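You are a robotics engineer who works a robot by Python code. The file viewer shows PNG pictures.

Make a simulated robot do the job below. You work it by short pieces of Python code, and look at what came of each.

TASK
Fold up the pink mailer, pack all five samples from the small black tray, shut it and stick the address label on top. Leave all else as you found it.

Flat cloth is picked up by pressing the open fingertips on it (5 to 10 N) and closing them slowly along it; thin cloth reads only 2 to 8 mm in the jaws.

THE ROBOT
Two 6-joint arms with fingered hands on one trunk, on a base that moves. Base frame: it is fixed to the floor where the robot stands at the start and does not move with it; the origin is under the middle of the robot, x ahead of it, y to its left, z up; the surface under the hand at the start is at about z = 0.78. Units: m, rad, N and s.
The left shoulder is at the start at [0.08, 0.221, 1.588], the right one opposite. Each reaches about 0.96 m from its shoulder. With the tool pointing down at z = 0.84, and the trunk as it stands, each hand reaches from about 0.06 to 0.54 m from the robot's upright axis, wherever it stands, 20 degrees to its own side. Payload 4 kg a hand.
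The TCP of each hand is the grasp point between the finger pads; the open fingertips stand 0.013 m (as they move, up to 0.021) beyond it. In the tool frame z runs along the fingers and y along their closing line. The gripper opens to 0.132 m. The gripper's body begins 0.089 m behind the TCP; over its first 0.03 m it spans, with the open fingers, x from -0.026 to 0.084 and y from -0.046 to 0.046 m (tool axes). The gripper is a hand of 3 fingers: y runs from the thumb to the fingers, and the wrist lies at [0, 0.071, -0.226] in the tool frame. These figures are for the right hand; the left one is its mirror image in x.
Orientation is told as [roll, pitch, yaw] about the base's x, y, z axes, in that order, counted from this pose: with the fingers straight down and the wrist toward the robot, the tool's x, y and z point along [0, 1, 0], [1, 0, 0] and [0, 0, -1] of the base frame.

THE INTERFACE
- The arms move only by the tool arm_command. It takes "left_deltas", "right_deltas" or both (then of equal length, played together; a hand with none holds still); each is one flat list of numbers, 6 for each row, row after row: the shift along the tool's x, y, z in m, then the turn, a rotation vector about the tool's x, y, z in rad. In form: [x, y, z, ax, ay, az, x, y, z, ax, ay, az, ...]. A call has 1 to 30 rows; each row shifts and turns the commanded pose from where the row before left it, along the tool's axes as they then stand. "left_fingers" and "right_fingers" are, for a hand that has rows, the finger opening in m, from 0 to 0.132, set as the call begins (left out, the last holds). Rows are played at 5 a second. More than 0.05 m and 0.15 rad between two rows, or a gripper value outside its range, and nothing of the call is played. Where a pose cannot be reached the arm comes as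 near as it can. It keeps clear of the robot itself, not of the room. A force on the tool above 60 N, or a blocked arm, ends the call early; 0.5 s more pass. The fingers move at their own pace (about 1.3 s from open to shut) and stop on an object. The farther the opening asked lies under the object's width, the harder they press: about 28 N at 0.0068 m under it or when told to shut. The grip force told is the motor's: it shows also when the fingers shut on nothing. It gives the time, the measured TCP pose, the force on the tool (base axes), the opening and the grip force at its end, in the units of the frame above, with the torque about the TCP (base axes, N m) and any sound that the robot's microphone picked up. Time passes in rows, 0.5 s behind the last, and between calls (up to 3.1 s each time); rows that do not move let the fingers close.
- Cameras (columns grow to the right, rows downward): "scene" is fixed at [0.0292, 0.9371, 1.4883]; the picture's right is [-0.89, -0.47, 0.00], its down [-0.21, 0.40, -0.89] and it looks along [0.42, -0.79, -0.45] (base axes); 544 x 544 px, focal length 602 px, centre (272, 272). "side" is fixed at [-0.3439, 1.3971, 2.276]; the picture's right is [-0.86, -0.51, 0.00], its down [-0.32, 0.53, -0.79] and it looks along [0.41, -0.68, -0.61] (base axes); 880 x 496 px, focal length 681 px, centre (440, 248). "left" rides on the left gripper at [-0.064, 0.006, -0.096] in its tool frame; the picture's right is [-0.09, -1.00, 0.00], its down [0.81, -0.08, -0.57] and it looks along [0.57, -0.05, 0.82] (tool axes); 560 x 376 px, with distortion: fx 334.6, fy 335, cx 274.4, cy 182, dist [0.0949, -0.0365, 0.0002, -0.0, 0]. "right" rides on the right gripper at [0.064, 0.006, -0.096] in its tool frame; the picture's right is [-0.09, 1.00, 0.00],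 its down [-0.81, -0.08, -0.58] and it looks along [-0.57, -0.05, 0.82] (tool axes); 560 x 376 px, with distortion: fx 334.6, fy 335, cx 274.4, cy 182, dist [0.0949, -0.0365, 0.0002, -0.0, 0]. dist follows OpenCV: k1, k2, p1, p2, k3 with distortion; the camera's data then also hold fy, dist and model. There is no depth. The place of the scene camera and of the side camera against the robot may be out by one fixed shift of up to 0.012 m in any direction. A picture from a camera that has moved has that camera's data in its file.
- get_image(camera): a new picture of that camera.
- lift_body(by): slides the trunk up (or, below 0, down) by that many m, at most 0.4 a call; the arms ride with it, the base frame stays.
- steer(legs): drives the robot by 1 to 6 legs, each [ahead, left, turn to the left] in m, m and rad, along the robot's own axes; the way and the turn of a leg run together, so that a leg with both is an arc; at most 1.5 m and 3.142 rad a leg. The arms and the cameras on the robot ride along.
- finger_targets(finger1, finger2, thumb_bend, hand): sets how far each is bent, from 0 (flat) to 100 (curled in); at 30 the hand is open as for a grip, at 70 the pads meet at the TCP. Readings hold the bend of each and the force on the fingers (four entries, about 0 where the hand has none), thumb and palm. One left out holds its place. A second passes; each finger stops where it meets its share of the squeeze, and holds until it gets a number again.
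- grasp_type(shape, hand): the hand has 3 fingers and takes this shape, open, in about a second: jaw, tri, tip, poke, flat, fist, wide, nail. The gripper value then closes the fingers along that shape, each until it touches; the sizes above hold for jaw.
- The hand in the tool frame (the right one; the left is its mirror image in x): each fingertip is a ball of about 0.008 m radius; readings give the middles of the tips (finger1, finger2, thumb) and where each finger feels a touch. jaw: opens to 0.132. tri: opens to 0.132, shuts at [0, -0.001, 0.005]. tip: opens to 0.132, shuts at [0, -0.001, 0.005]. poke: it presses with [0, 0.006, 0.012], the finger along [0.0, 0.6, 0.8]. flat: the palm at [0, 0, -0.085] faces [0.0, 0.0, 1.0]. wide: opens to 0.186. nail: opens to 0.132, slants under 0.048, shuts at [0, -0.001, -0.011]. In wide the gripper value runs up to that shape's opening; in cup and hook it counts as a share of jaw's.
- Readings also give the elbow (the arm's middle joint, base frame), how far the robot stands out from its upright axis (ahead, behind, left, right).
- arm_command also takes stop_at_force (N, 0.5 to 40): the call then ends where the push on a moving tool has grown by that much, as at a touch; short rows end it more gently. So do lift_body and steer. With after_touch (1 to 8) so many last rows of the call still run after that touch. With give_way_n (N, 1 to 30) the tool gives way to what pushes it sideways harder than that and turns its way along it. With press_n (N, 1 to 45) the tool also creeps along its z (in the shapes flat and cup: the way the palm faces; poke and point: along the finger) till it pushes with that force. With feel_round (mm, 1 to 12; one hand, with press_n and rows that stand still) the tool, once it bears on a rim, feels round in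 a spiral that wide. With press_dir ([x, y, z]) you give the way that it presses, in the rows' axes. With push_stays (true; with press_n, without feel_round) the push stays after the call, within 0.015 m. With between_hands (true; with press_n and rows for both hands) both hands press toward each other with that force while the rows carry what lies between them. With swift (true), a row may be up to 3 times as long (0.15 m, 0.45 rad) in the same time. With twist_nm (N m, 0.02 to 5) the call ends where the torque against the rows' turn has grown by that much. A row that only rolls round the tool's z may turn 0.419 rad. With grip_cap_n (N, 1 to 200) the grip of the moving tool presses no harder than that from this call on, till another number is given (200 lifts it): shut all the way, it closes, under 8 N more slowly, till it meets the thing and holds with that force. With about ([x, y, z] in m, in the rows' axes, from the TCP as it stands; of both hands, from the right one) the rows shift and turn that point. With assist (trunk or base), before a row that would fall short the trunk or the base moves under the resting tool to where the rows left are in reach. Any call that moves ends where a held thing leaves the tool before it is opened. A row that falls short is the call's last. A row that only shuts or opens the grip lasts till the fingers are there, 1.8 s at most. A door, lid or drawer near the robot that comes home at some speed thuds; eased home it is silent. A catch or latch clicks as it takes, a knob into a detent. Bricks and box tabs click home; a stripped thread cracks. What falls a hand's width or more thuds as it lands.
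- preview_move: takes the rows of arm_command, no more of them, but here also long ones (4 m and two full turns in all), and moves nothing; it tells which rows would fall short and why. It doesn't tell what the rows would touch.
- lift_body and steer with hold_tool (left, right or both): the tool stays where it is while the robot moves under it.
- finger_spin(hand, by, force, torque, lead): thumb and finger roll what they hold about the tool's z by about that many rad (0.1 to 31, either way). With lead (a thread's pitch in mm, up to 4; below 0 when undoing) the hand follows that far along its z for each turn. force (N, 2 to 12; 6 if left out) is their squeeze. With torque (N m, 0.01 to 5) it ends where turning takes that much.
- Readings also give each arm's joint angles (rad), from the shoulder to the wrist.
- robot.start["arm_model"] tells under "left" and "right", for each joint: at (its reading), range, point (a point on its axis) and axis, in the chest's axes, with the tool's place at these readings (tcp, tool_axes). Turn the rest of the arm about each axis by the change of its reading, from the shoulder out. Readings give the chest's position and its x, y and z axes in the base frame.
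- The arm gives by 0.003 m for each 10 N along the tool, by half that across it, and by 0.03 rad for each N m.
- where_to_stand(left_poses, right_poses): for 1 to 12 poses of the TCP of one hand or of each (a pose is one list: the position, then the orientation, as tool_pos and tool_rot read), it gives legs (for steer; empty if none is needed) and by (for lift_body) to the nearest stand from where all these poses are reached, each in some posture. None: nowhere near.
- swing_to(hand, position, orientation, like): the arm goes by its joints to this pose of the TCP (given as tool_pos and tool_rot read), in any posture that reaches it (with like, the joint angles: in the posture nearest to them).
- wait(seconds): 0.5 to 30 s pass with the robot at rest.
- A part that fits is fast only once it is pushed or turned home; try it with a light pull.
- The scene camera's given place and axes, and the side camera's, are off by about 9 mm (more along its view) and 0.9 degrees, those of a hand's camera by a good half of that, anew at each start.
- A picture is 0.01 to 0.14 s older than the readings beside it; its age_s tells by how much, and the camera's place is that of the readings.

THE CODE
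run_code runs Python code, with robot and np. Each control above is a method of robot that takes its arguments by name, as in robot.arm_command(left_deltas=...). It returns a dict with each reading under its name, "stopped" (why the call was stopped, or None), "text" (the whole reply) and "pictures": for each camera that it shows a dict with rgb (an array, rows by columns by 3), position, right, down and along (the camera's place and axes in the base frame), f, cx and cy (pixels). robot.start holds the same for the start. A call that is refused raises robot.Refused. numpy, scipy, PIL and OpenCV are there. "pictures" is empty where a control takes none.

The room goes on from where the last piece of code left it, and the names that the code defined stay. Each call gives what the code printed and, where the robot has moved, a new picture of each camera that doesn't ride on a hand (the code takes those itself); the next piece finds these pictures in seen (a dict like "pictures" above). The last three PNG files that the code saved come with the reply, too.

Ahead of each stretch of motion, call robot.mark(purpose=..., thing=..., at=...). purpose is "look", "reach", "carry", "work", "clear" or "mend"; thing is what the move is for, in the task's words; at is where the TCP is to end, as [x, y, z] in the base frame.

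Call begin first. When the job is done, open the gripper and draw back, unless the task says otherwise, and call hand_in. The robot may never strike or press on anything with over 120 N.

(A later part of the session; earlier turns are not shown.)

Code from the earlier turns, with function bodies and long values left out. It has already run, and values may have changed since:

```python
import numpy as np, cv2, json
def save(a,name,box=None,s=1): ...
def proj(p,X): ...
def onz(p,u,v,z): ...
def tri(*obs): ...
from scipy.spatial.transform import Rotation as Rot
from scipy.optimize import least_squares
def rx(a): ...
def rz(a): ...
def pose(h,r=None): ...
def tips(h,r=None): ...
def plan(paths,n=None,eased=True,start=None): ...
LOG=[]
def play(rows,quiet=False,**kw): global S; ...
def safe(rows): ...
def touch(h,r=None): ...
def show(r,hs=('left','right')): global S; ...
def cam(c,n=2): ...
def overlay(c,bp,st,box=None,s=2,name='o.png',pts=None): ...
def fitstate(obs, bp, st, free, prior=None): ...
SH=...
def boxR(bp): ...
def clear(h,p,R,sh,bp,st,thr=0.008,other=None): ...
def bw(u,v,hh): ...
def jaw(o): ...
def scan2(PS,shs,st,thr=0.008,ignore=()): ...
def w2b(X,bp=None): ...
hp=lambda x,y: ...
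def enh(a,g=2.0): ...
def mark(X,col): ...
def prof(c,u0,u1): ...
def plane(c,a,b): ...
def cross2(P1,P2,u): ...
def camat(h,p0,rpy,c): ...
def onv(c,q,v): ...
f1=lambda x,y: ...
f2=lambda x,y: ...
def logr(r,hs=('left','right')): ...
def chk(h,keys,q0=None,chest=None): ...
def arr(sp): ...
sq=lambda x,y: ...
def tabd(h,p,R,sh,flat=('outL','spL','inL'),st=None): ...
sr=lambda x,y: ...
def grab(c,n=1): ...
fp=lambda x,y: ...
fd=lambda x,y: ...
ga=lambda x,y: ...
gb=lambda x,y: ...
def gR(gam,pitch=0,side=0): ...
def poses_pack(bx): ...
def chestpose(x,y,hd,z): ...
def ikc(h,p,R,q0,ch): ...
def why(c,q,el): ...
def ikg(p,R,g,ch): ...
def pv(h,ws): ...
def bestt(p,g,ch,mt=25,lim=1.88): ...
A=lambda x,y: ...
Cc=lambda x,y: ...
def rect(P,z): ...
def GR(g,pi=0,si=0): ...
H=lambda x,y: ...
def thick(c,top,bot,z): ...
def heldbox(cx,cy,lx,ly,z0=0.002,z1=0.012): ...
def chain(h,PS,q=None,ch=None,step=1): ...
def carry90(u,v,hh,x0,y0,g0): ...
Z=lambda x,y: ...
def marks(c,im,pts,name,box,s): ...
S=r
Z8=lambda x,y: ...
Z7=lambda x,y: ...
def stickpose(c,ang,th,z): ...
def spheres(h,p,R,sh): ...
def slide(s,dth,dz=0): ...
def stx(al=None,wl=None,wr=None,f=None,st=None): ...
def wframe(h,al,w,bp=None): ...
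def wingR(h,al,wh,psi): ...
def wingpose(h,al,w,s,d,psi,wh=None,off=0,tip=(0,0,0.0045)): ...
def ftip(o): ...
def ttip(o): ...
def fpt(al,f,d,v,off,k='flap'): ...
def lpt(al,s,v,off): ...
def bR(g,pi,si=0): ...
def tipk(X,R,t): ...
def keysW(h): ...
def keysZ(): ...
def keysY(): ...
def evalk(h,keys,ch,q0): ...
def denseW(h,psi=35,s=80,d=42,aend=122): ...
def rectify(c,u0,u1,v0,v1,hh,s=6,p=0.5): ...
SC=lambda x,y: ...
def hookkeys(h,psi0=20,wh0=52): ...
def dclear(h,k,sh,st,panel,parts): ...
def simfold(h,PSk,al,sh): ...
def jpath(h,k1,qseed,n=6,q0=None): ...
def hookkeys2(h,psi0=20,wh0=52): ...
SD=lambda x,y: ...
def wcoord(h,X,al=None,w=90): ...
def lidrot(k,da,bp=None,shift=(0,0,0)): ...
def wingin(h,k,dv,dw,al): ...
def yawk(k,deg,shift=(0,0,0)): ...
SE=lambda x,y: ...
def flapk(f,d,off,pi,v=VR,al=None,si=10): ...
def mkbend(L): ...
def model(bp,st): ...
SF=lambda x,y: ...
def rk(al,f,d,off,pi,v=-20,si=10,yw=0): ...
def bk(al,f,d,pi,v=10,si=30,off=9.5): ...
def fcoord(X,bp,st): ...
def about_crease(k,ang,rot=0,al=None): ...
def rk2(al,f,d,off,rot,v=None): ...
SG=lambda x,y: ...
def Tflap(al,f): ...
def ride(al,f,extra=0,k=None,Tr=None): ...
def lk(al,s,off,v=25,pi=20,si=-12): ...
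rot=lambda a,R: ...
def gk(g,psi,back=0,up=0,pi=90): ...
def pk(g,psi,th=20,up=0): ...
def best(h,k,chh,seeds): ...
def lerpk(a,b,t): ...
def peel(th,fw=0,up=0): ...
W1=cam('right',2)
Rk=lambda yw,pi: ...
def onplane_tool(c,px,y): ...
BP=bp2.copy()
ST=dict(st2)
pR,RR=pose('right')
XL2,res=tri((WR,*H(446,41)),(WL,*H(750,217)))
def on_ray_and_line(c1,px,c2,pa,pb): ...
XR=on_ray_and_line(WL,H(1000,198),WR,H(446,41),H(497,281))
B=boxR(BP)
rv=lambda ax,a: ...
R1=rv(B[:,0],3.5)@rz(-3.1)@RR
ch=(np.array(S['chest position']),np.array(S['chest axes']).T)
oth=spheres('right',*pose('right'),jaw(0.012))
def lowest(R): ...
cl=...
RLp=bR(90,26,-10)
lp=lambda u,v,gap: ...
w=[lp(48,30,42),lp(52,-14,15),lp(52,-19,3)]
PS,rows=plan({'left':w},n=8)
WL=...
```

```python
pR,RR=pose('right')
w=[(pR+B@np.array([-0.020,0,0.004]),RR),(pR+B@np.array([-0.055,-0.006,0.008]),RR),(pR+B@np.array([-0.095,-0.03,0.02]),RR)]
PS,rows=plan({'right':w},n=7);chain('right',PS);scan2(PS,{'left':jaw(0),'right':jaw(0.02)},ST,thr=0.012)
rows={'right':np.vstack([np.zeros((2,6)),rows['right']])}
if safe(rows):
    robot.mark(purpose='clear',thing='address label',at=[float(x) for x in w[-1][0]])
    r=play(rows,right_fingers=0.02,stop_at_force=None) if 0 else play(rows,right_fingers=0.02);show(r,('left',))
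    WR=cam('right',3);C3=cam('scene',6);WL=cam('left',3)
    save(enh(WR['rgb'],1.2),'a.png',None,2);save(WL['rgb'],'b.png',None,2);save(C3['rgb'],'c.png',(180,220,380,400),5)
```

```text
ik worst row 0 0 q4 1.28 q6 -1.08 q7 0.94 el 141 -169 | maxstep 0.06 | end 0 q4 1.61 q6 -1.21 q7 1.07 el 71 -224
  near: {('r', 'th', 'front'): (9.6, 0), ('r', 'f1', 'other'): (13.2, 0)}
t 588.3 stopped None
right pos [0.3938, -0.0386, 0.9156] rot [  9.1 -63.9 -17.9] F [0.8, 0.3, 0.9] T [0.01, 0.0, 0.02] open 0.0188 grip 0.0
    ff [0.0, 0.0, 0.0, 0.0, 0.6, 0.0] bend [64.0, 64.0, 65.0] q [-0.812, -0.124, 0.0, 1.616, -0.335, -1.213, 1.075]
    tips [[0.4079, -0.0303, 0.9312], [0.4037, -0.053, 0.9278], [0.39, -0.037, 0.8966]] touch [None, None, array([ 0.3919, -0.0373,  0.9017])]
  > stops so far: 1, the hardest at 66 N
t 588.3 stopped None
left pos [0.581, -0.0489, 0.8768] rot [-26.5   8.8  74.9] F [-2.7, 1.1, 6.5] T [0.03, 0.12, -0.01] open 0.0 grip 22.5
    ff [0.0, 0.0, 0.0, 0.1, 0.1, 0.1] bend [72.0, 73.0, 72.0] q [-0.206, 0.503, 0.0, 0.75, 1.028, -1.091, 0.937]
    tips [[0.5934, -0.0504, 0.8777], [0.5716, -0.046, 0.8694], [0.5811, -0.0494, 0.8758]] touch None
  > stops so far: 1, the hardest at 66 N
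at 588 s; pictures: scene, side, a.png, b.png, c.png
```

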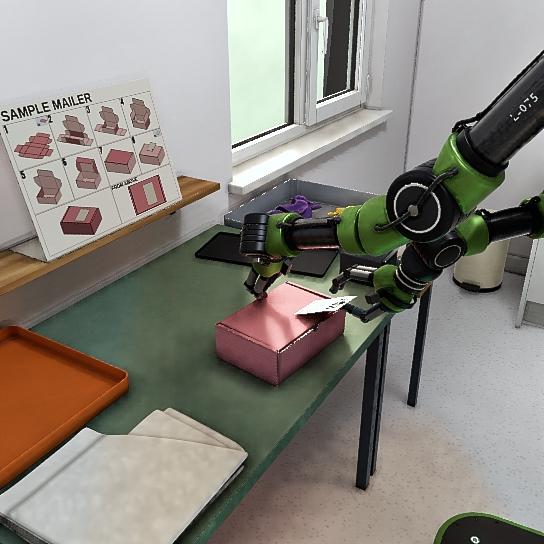

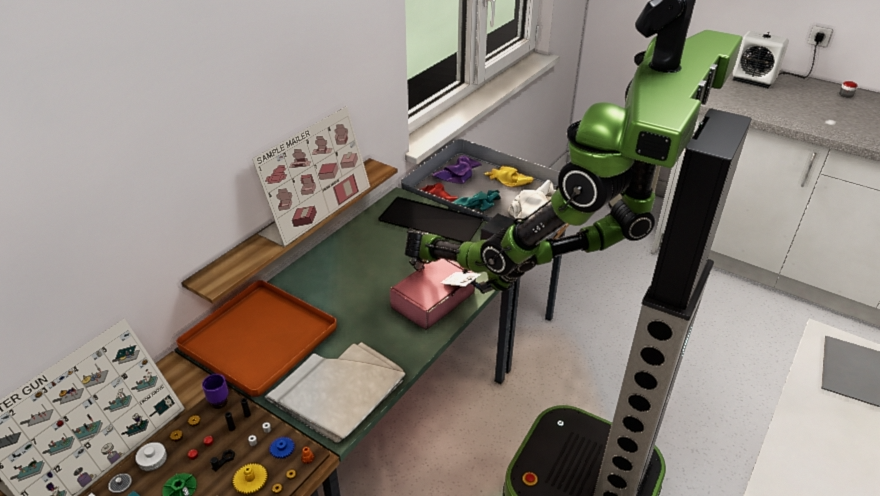

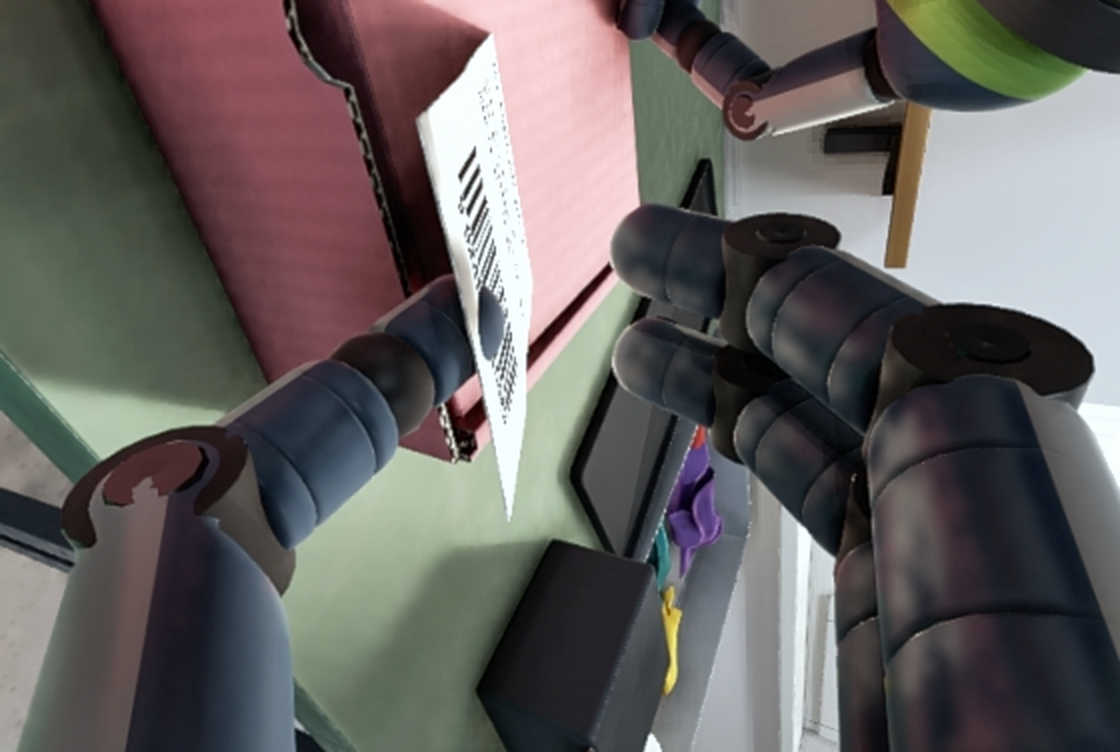

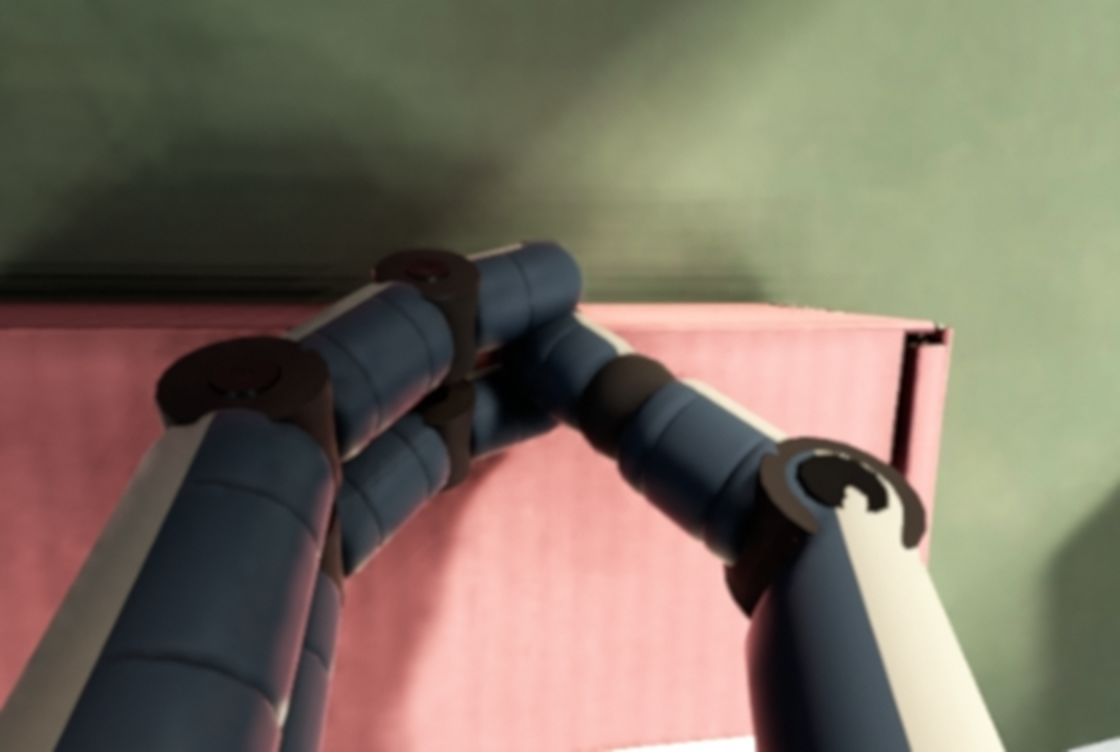

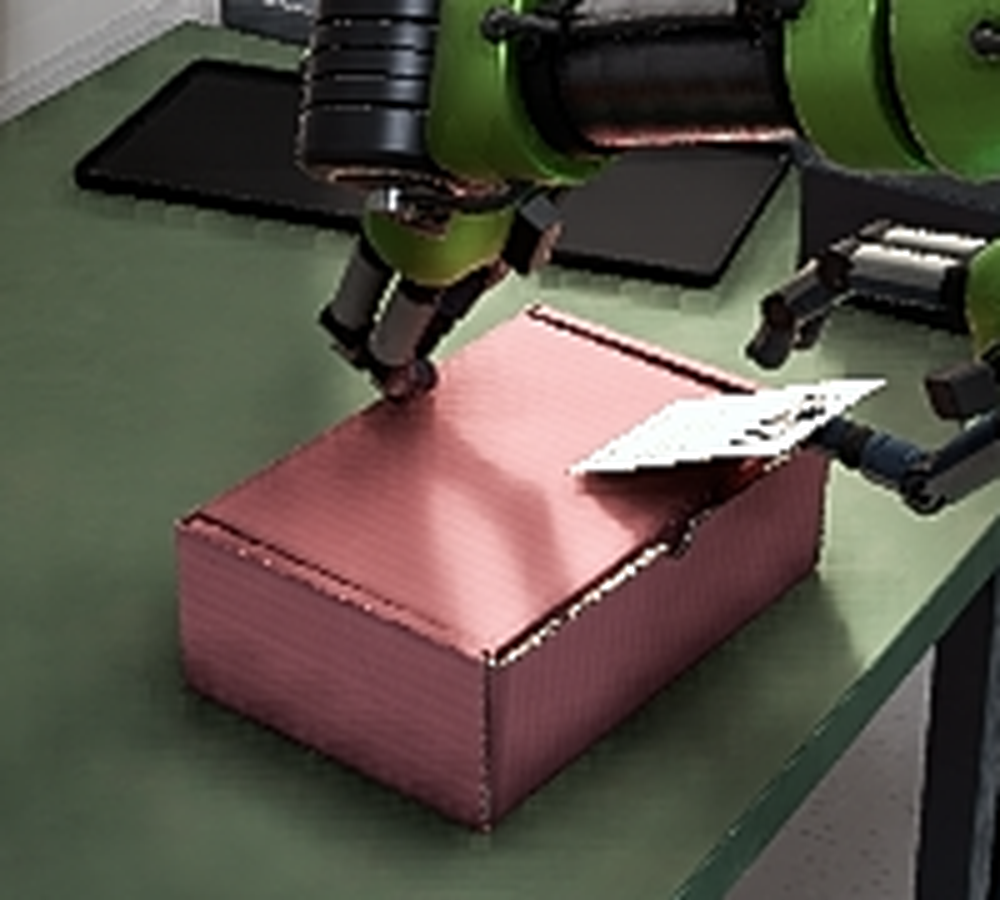

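```python
import inspect
WR=cam('right',3);WL=cam('left',3);C3=cam('scene',4);D3=cam('side',4)
save(WR['rgb'],'a.png',s=2);save(WL['rgb'],'b.png',s=2);save(C3['rgb'],'c.png',(160,190,380,410),4)
show(S)
```

```text
t 588.3 stopped None
left pos [0.581, -0.0489, 0.8768] rot [-26.5   8.8  74.9] F [-2.7, 1.1, 6.5] T [0.03, 0.12, -0.01] open 0.0 grip 22.5
    ff [0.0, 0.0, 0.0, 0.1, 0.1, 0.1] bend [72.0, 73.0, 72.0] q [-0.206, 0.503, 0.0, 0.75, 1.028, -1.091, 0.937]
    tips [[0.5934, -0.0504, 0.8777], [0.5716, -0.046, 0.8694], [0.5811, -0.0494, 0.8758]] touch None
right pos [0.3938, -0.0386, 0.9156] rot [  9.1 -63.9 -17.9] F [0.8, 0.3, 0.9] T [0.01, 0.0, 0.02] open 0.0188 grip 0.0
    ff [0.0, 0.0, 0.0, 0.0, 0.6, 0.0] bend [64.0, 64.0, 65.0] q [-0.812, -0.124, 0.0, 1.616, -0.335, -1.213, 1.075]
    tips [[0.4079, -0.0303, 0.9312], [0.4037, -0.053, 0.9278], [0.39, -0.037, 0.8966]] touch [None, None, array([ 0.3919, -0.0373,  0.9017])]
  > stops so far: 1, the hardest at 66 N
at 588 s; pictures: a.png, b.png, c.png
```

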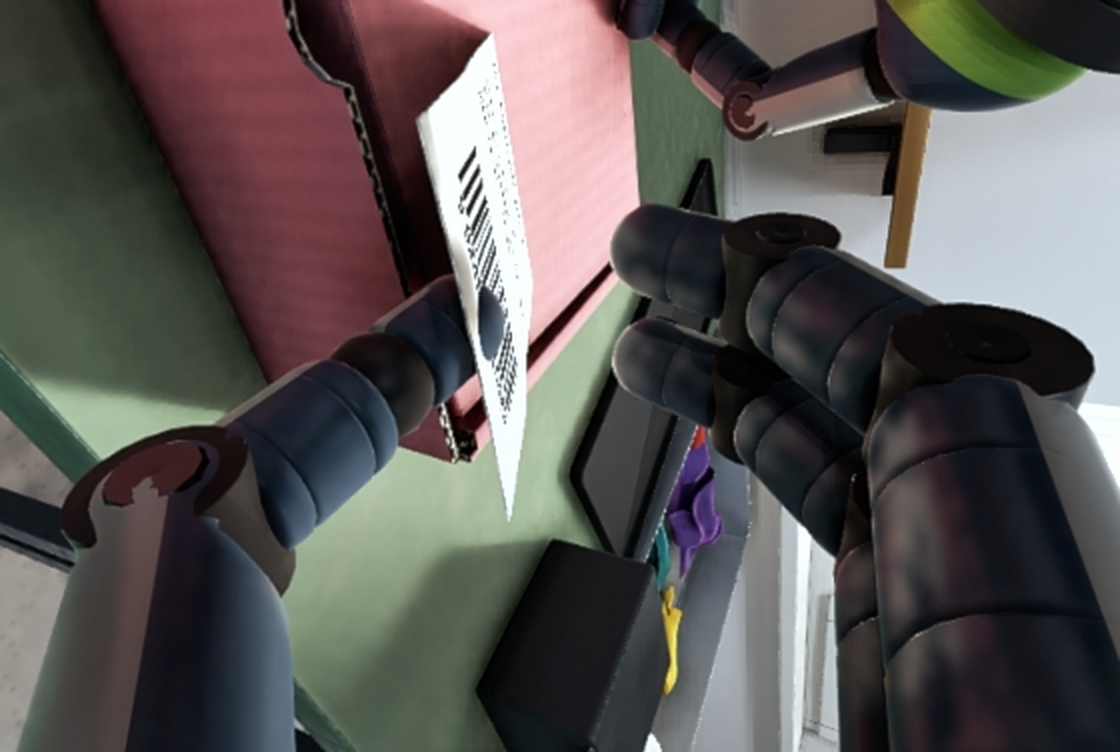

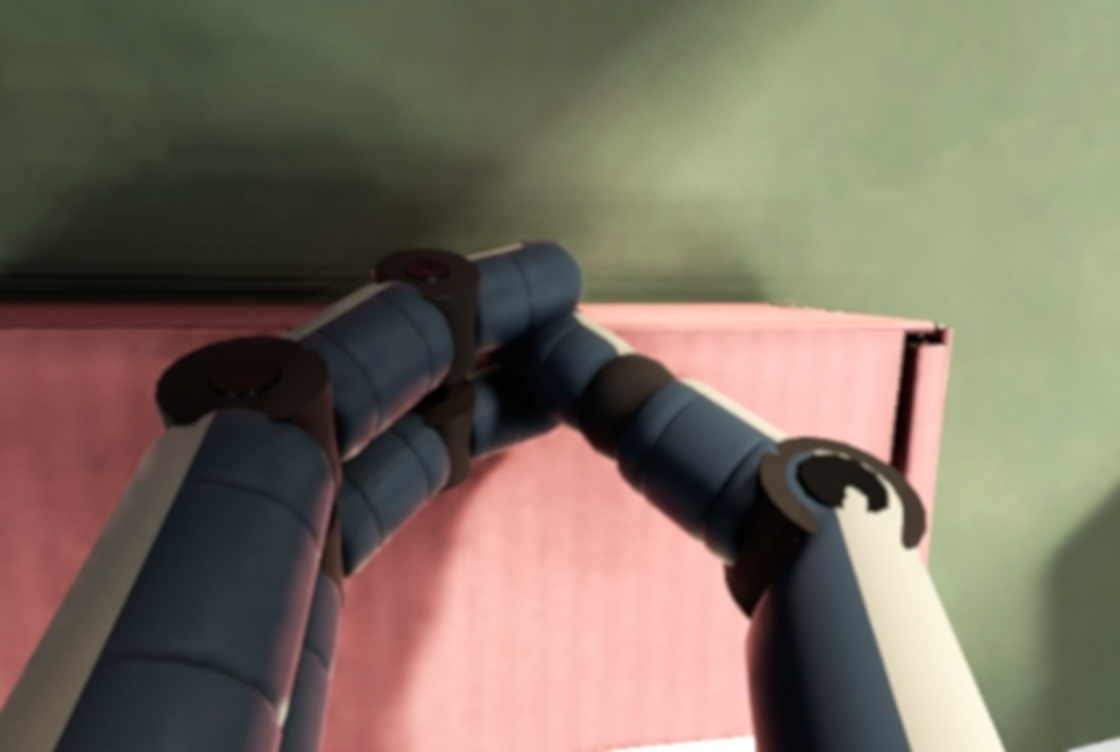

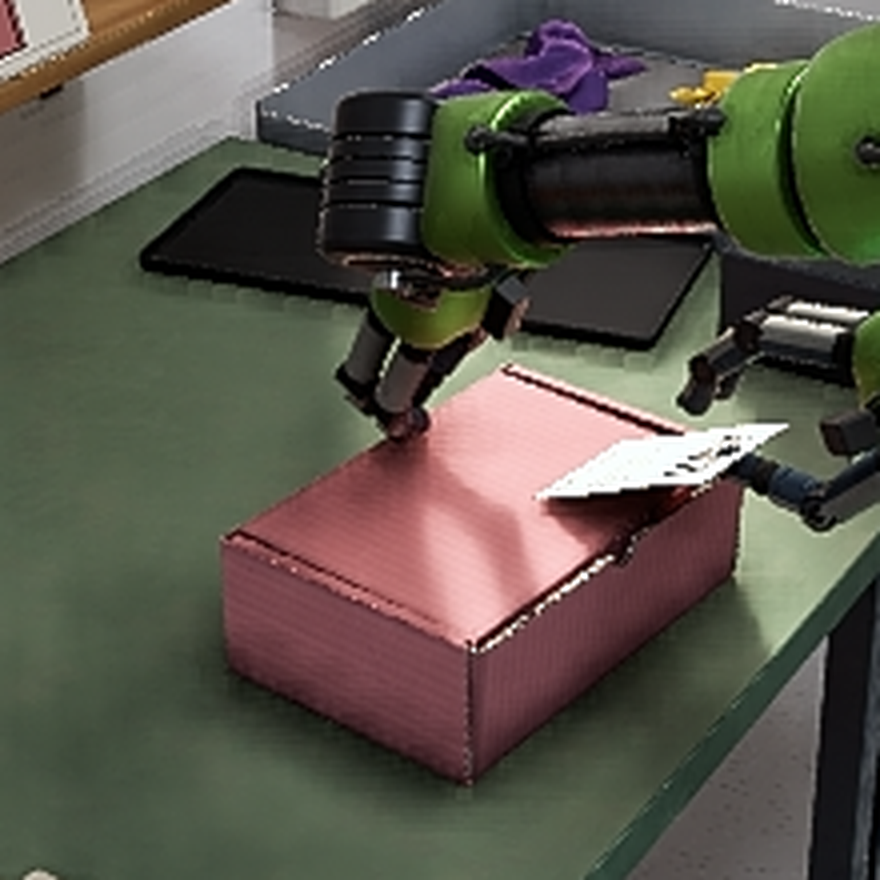

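```python
for r in LOG[-16:]:
    t=touch('right',r);tp=tips('right',r)
    print(r['t'],r['stopped'],'R',r['right_tool_pos'],np.round(np.degrees(r['right_tool_rot']),0),'F',r['right_contact_force'],'o',r['right_opening'],'g',r['right_grip_force'],'ff',r['right_finger forces'],'b',r['right_bend'],'| LF',r['left_contact_force'],r['left_tool_pos'])
    if t:
        p,R=pose('right',r)
        print('      touch-tip (tool mm)',[None if a is None else np.round(R.T@(a-b)*1000,1).tolist() for a,b in zip(t,tp)],'tips',(np.array(r['right_fingertips'])*1000).round(1).tolist())
print(S['text'])
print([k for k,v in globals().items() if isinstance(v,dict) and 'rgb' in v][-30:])
```

```text
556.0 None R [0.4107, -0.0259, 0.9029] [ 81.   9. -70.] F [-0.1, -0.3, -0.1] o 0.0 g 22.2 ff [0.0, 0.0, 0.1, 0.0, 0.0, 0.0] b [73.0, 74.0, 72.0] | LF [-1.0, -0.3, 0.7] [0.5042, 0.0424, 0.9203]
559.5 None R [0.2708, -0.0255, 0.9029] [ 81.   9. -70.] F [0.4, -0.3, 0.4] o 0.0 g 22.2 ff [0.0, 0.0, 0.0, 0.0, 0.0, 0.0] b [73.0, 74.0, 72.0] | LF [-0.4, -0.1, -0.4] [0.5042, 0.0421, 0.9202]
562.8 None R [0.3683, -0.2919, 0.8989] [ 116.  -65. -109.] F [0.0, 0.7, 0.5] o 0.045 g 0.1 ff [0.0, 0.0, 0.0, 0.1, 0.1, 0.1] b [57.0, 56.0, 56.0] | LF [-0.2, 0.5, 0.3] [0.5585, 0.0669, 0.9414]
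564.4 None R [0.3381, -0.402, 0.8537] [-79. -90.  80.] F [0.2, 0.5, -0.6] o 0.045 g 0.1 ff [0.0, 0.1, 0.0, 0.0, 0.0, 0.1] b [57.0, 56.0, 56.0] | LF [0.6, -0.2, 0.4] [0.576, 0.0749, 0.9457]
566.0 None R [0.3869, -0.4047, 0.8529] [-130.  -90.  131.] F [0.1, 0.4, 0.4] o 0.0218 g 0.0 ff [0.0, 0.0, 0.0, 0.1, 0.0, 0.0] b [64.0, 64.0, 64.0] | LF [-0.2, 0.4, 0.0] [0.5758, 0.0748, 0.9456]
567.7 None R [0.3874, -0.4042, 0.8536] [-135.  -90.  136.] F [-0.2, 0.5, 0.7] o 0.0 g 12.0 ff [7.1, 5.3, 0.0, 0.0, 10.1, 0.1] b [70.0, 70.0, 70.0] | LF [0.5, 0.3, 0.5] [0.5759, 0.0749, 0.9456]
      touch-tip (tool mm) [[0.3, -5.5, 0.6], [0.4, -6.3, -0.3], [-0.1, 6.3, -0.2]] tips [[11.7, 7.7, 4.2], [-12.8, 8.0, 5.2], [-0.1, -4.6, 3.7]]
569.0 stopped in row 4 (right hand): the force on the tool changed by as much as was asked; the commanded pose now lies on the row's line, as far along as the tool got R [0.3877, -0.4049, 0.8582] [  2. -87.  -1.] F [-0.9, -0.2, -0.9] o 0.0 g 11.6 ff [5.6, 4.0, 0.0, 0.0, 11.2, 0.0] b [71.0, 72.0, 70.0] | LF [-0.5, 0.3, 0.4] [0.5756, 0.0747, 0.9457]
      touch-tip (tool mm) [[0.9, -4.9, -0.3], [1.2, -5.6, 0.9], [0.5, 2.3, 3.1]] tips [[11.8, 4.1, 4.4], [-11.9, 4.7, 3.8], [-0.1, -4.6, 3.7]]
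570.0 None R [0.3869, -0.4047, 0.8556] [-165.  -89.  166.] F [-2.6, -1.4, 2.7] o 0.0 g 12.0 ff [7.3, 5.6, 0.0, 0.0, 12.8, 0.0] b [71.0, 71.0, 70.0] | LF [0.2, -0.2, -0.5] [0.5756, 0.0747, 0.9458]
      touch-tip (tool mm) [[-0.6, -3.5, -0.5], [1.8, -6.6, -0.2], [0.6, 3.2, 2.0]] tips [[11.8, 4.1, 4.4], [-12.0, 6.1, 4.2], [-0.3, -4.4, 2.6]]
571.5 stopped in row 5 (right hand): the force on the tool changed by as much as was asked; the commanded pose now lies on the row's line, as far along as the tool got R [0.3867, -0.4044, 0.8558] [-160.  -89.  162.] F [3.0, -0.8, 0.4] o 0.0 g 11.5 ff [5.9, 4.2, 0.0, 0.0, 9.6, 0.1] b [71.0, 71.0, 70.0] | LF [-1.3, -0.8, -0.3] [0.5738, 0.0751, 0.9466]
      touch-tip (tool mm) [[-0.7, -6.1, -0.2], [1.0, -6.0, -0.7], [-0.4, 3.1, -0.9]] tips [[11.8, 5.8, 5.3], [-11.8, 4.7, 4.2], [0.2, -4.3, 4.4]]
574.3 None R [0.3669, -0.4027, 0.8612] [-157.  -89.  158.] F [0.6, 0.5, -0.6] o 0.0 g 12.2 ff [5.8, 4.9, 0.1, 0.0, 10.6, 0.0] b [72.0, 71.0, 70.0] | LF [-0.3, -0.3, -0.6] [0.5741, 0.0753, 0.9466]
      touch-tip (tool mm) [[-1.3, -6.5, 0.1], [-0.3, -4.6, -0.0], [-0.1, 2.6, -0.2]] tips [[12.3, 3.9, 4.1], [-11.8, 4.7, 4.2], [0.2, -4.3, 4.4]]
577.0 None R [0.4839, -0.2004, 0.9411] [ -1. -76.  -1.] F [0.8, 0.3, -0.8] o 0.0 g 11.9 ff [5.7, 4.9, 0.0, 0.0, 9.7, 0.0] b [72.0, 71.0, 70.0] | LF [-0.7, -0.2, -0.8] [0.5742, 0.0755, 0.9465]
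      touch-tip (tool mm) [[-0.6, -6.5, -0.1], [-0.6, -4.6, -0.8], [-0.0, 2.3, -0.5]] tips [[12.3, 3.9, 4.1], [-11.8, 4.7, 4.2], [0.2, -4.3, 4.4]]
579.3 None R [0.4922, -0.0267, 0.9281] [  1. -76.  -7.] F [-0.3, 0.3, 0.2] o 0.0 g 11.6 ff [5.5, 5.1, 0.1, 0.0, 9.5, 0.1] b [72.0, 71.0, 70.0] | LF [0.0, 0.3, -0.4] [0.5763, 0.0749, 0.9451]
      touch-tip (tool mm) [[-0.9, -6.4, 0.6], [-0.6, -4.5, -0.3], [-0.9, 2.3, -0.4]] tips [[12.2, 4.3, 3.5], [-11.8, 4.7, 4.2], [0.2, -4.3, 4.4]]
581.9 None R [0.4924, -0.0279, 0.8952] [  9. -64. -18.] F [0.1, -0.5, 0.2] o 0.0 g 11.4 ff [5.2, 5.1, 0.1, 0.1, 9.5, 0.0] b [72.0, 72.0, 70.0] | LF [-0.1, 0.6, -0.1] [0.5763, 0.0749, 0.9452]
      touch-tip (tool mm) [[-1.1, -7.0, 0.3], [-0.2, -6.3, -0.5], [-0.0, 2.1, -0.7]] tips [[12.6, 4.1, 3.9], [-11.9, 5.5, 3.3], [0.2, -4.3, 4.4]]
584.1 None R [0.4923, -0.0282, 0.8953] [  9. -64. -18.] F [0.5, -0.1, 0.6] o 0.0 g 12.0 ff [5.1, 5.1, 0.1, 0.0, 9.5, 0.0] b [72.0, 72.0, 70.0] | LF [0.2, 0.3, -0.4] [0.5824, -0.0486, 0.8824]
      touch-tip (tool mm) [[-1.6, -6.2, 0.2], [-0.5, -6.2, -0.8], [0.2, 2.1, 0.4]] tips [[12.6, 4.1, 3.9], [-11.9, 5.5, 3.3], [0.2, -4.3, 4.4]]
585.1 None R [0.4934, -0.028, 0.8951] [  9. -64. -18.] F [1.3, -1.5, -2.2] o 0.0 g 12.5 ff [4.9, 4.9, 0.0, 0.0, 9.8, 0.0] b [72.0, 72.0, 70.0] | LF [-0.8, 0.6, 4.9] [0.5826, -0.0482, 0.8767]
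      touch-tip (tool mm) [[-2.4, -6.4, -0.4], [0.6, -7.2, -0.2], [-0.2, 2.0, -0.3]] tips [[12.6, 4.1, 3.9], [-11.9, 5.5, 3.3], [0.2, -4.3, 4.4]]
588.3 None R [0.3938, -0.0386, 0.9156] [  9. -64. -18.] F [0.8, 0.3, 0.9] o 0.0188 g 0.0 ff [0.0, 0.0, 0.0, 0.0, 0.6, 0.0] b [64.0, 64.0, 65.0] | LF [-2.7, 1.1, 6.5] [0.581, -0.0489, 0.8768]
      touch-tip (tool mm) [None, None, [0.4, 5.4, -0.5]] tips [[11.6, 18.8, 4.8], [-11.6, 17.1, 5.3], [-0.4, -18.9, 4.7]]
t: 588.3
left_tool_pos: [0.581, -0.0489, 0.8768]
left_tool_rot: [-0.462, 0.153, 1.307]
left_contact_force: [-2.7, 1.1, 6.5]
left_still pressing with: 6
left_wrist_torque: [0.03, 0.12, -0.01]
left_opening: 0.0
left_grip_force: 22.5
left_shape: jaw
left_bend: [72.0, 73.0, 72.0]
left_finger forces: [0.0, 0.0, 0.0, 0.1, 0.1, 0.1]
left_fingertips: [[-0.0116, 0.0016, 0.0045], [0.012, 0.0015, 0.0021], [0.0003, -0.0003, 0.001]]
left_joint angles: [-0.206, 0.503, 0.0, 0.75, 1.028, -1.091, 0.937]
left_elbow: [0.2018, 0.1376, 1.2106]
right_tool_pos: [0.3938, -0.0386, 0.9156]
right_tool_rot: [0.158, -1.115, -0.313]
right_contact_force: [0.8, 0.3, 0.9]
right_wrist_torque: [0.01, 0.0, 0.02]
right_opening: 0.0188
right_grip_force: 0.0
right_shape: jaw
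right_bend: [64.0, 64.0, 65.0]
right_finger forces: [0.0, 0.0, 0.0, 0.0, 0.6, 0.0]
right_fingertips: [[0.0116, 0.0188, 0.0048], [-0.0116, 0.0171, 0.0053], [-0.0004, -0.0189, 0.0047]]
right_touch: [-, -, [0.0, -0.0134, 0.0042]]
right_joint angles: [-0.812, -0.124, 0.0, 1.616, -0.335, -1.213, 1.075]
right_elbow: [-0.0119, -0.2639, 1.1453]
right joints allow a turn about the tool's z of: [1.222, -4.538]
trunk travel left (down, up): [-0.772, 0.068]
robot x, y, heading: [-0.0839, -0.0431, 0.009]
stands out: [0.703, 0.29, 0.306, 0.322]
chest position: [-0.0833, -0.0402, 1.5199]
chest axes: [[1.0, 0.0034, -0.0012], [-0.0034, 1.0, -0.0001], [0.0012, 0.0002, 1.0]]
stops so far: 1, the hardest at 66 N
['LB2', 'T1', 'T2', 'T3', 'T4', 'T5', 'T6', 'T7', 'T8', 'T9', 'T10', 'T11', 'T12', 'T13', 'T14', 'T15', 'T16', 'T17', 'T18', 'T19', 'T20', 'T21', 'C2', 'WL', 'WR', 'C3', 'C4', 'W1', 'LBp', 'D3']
at 588 s; pictures: none, as the robot has not moved
```

```python
print({h:np.round(v*1000,1).tolist() for h,v in rows.items()})
import sys
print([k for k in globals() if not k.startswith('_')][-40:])
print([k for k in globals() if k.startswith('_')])
for k in ['C2','C4','W1','LBp','T21']:
    c=globals()[k];print(k,c['rgb'].shape,np.round(c['position'],3))
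save(WR['rgb'],'a.png',(170,0,340,280),4)
save(W1['rgb'],'b.png',s=2)
```

```text
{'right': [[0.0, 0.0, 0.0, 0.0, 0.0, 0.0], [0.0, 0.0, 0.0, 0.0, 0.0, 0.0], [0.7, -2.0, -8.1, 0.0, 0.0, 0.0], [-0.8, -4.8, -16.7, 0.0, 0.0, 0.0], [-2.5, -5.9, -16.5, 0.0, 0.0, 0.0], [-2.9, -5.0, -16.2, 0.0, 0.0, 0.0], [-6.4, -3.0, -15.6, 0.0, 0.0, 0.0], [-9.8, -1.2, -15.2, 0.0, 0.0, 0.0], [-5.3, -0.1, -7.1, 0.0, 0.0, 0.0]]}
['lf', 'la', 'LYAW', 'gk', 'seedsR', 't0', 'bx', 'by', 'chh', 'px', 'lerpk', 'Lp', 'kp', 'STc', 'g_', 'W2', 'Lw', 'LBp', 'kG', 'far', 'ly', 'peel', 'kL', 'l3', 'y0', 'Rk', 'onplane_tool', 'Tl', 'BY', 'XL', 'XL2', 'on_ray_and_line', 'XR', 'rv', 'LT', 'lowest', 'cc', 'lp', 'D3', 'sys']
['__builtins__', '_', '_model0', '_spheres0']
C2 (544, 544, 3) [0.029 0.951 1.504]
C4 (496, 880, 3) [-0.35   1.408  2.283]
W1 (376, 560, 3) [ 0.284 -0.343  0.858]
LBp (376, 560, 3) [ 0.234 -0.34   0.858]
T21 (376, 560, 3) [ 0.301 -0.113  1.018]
at 588 s; pictures: a.png, b.png
```

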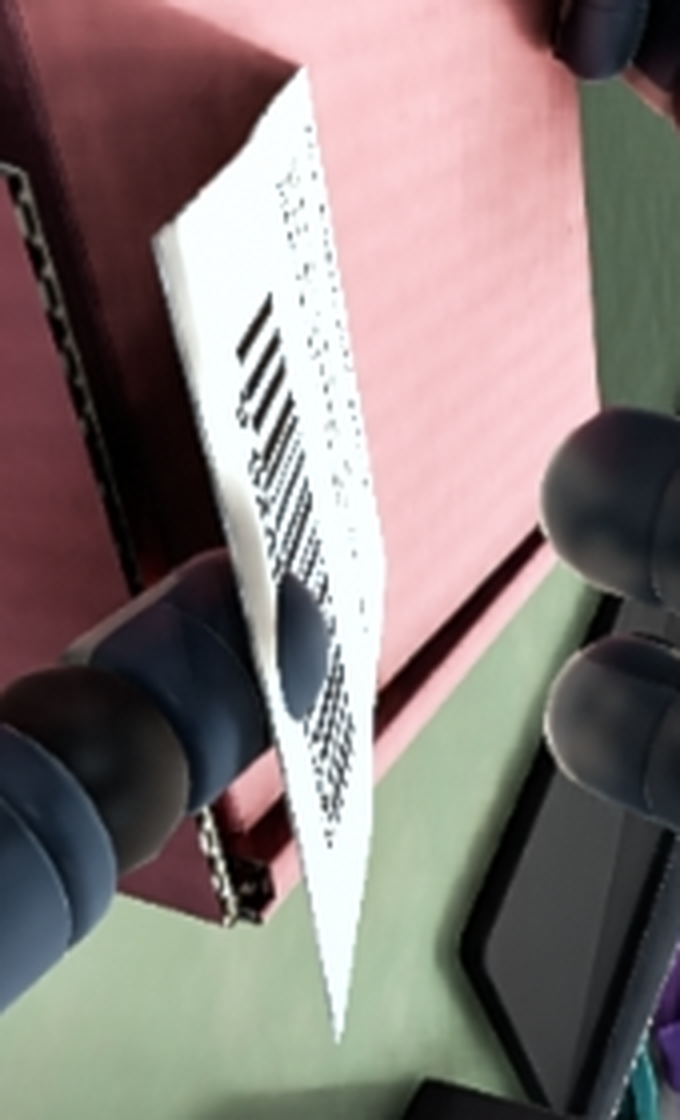

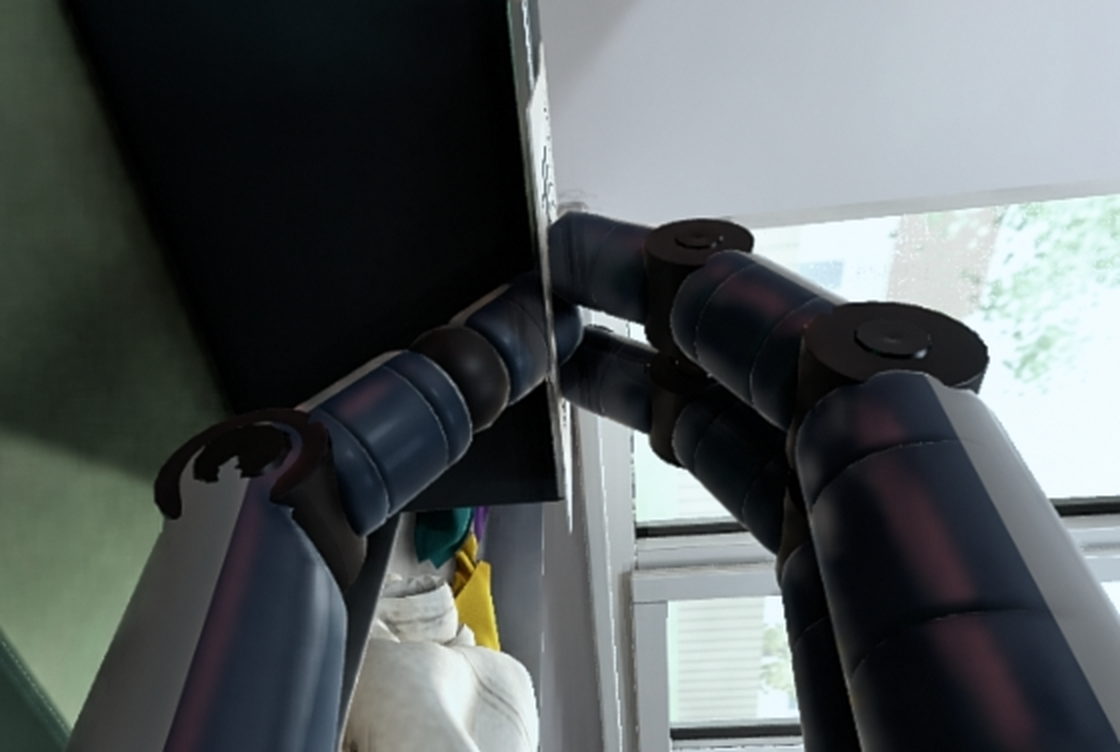

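```python
SG4=lambda x,y:(160+x/4,190+y/4)
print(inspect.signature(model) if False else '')
obs=[(C3,('outL',79.5,198),SG4(223,541)),(C3,('outL',79.5,119),SG4(229,668)),(C3,('outL',-79.5,119),SG4(470,784)),(C3,('outR',-79.5,-119),SG4(738,577)),(C3,('outR',79.5,-198),SG4(506,366)),
     (WL,('outR',79.5,-198),H(952,327)),(WL,('lid',156,-108,-1.5),H(905,333))]
BPold=BP.copy()
b,s=fitstate(obs,BP+np.array([-0.022,0,0]),ST,['x','y','yaw'])
overlay(C3,b,ST,(180,220,370,400),5,'a.png');overlay(WL,b,ST,None,2,'b.png');overlay(WR,b,ST,None,2,'c.png');
```

```text
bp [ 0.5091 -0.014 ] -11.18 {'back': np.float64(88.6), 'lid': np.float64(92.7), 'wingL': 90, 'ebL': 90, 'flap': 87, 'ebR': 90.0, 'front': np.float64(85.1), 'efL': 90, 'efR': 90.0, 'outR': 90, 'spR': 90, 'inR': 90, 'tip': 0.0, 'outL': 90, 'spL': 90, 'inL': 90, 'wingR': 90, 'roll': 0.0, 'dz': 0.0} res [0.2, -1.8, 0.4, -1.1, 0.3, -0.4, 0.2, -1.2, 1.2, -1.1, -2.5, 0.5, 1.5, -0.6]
at 588 s; pictures: a.png, b.png, c.png
```

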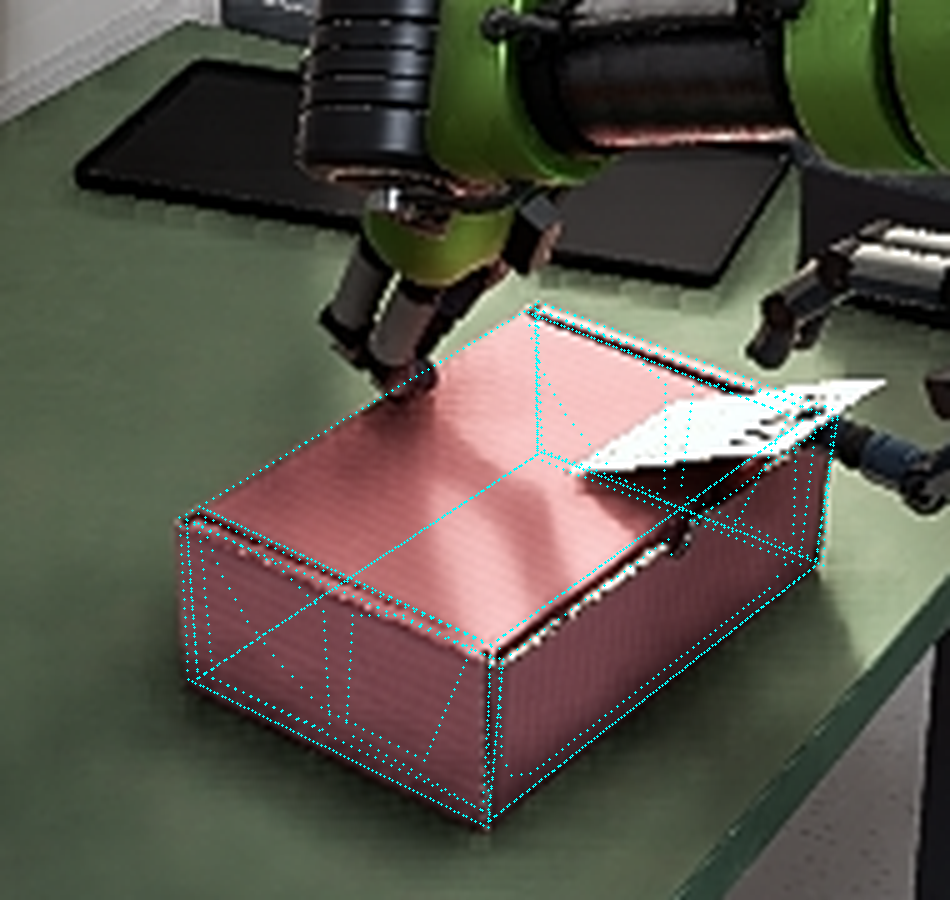

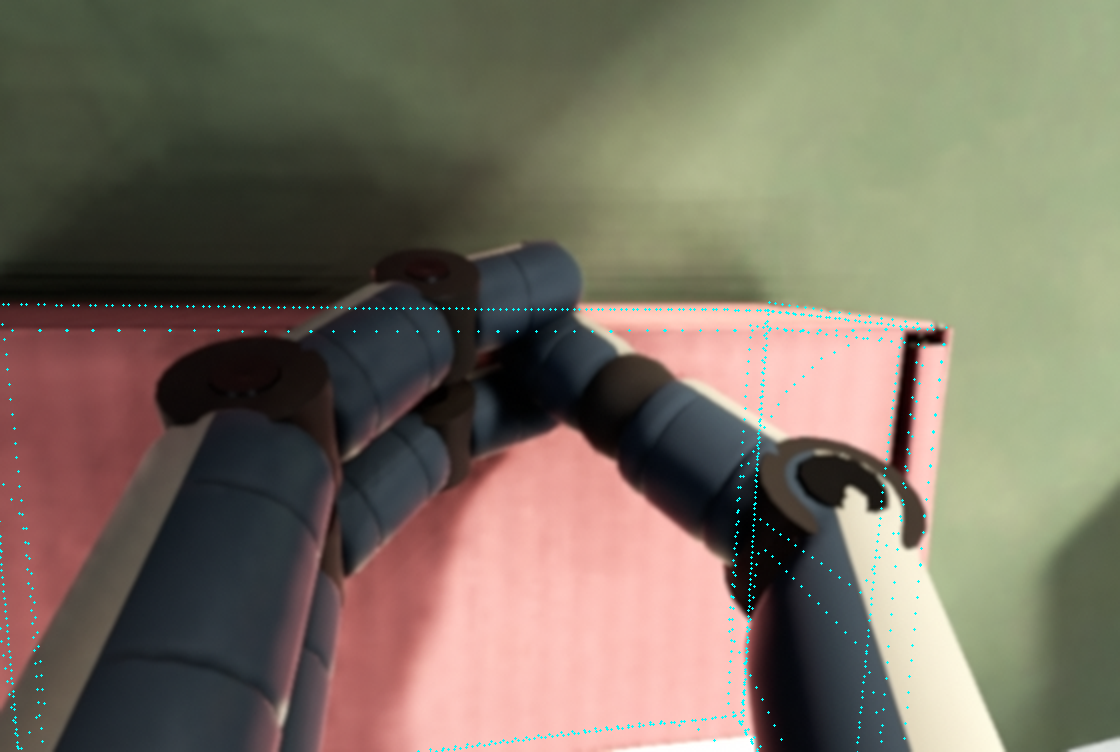

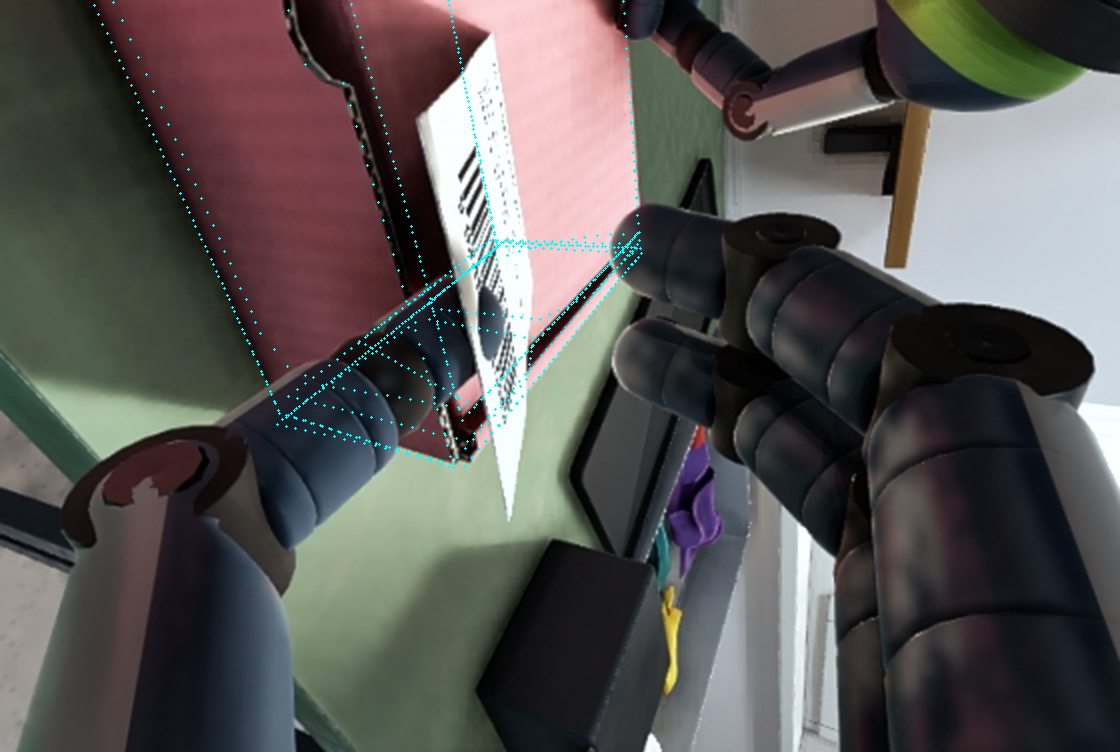

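```python
BP=b
Z=lambda x,y:(170+x/4,y/4)
save(C3['rgb'],'a.png',(280,280,380,330),10)
for nm,pr,ps in [('farL',Z(303,65),SG(570,470)),('nearR',Z(338,1043),SG(885,382))]:
    X,e=tri((WR,*pr),(C3,*ps));print(nm,w2b(X),e)
print('farL on lid',w2b(onz(WR,*Z(303,65),0.8605)),'farR on lid',w2b(onz(WR,*Z(385,570),0.8605)))
print('thumb',w2b(tips('right')[2]),'TCP',w2b(pose('right')[0]),'Lf2',w2b(tips('left')[1]))
save(D3['rgb'],'b.png',(330,130,560,330),4)
print(SH['jaw0'],SH['jaw132'])
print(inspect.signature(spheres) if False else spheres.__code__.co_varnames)
```

```text
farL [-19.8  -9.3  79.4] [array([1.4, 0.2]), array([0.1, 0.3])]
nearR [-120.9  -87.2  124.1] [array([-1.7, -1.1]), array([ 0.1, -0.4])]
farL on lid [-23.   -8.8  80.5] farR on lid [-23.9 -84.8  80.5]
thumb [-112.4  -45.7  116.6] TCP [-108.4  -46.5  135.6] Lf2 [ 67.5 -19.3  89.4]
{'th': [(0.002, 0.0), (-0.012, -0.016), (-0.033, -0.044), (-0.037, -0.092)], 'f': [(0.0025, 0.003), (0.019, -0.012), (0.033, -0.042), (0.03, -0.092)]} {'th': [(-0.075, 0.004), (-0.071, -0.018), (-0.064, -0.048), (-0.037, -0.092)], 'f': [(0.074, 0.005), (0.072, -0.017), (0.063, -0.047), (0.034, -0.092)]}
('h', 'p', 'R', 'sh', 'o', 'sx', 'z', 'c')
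at 588 s; pictures: a.png, b.png
```

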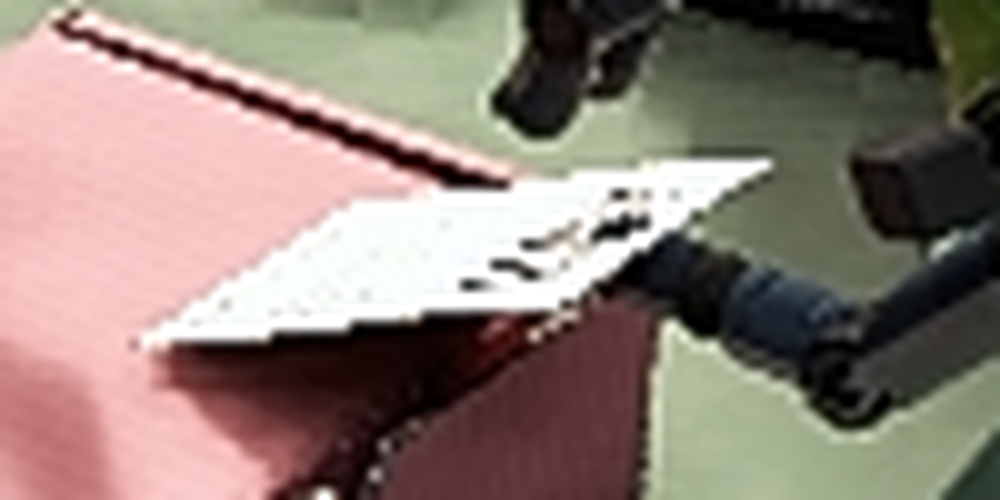

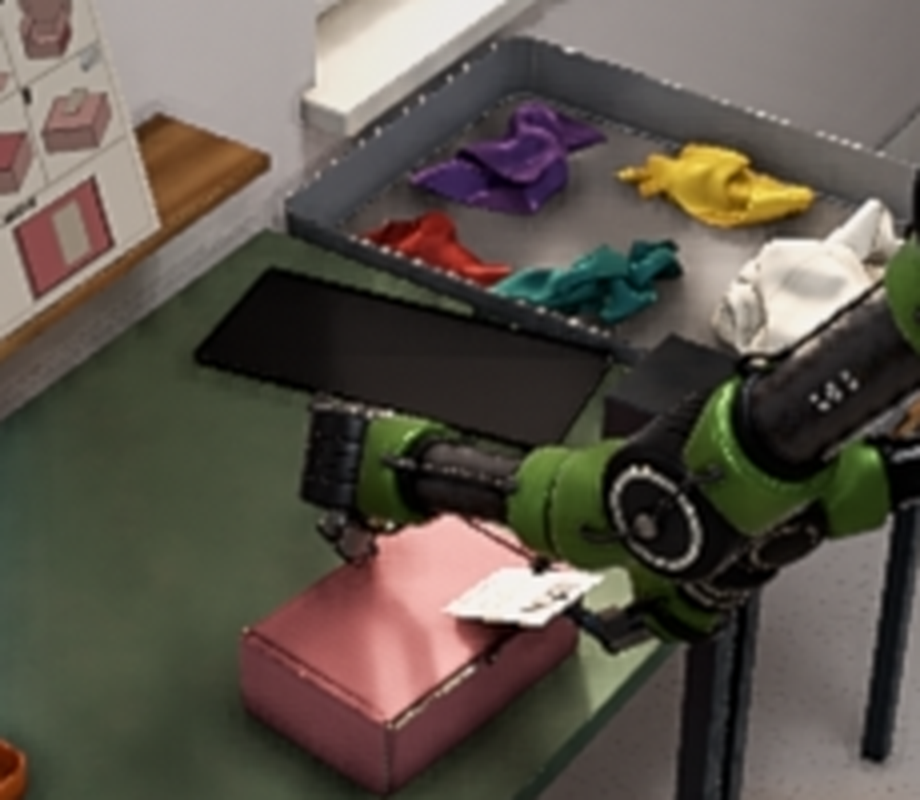

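```python
S10=lambda x,y:(280+x/10,280+y/10)
def labpts(x):
    # x: far-edge centre u,v,h ; yaw, roll ; 3 slopes ; strip len ; width  (box frame mm, deg)
    u,v,h,yw,ro,a1,a2,a3,Ls,W=x
    Rm=rz(yw)@rx(ro);P=[np.zeros(3)]
    for a in (a1,a2,a3): P.append(P[-1]+Ls*np.array([-np.cos(np.radians(a)),0,np.sin(np.radians(a))]))
    return [[bw(*(np.array([u,v,h])+Rm@(p+[0,sg*W/2,0]))) for sg in (1,-1)] for p in P]
ob=[(WR,0,0,Z(303,65)),(WR,0,1,Z(385,570)),(WR,3,0,Z(153,238)),(WR,3,1,Z(338,1043)),(C3,0,0,S10(140,345)),(C3,0,1,S10(362,200)),(C3,3,1,S10(775,160)),(C3,3,0,S10(548,310))]
def f(x):
    P=labpts(x);return np.r_[np.concatenate([proj(c,P[i][j])-np.array(px) for c,i,j,px in ob]),(x[2]-80.3)*0.5,(x[5]-x[6])*0.2,(x[6]-x[7])*0.2]
r=least_squares(f,[-22,-47,80.3,0,0,22,24,26,39,78.]);print(np.round(r.x,1),np.round(r.fun,1))
P=labpts(r.x)
print([w2b((a+b)/2) for a,b in P])
overlay(WR,BP,ST,(170,0,340,280),4,'a.png',pts=[p for q in P for p in q]);
overlay(C3,BP,ST,(280,280,380,330),10,'b.png',pts=[p for q in P for p in q]);
```

```text
[-21.9 -47.4  79.5  -0.8  -0.1  25.   25.   25.   37.2  76.9] [-0.1 -0.1  0.   0.3 -0.1 -0.1 -0.2 -0.1  0.1 -0.4 -0.3 -0.1 -0.5 -0.8
  0.8 -0.7 -0.4 -0.  -0. ]
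[array([-21.9, -47.4,  79.5]), array([-55.7, -46.9,  95.3]), array([-89.4, -46.4, 111.1]), array([-123.1,  -45.9,  126.8])]
at 588 s; pictures: a.png, b.png
```

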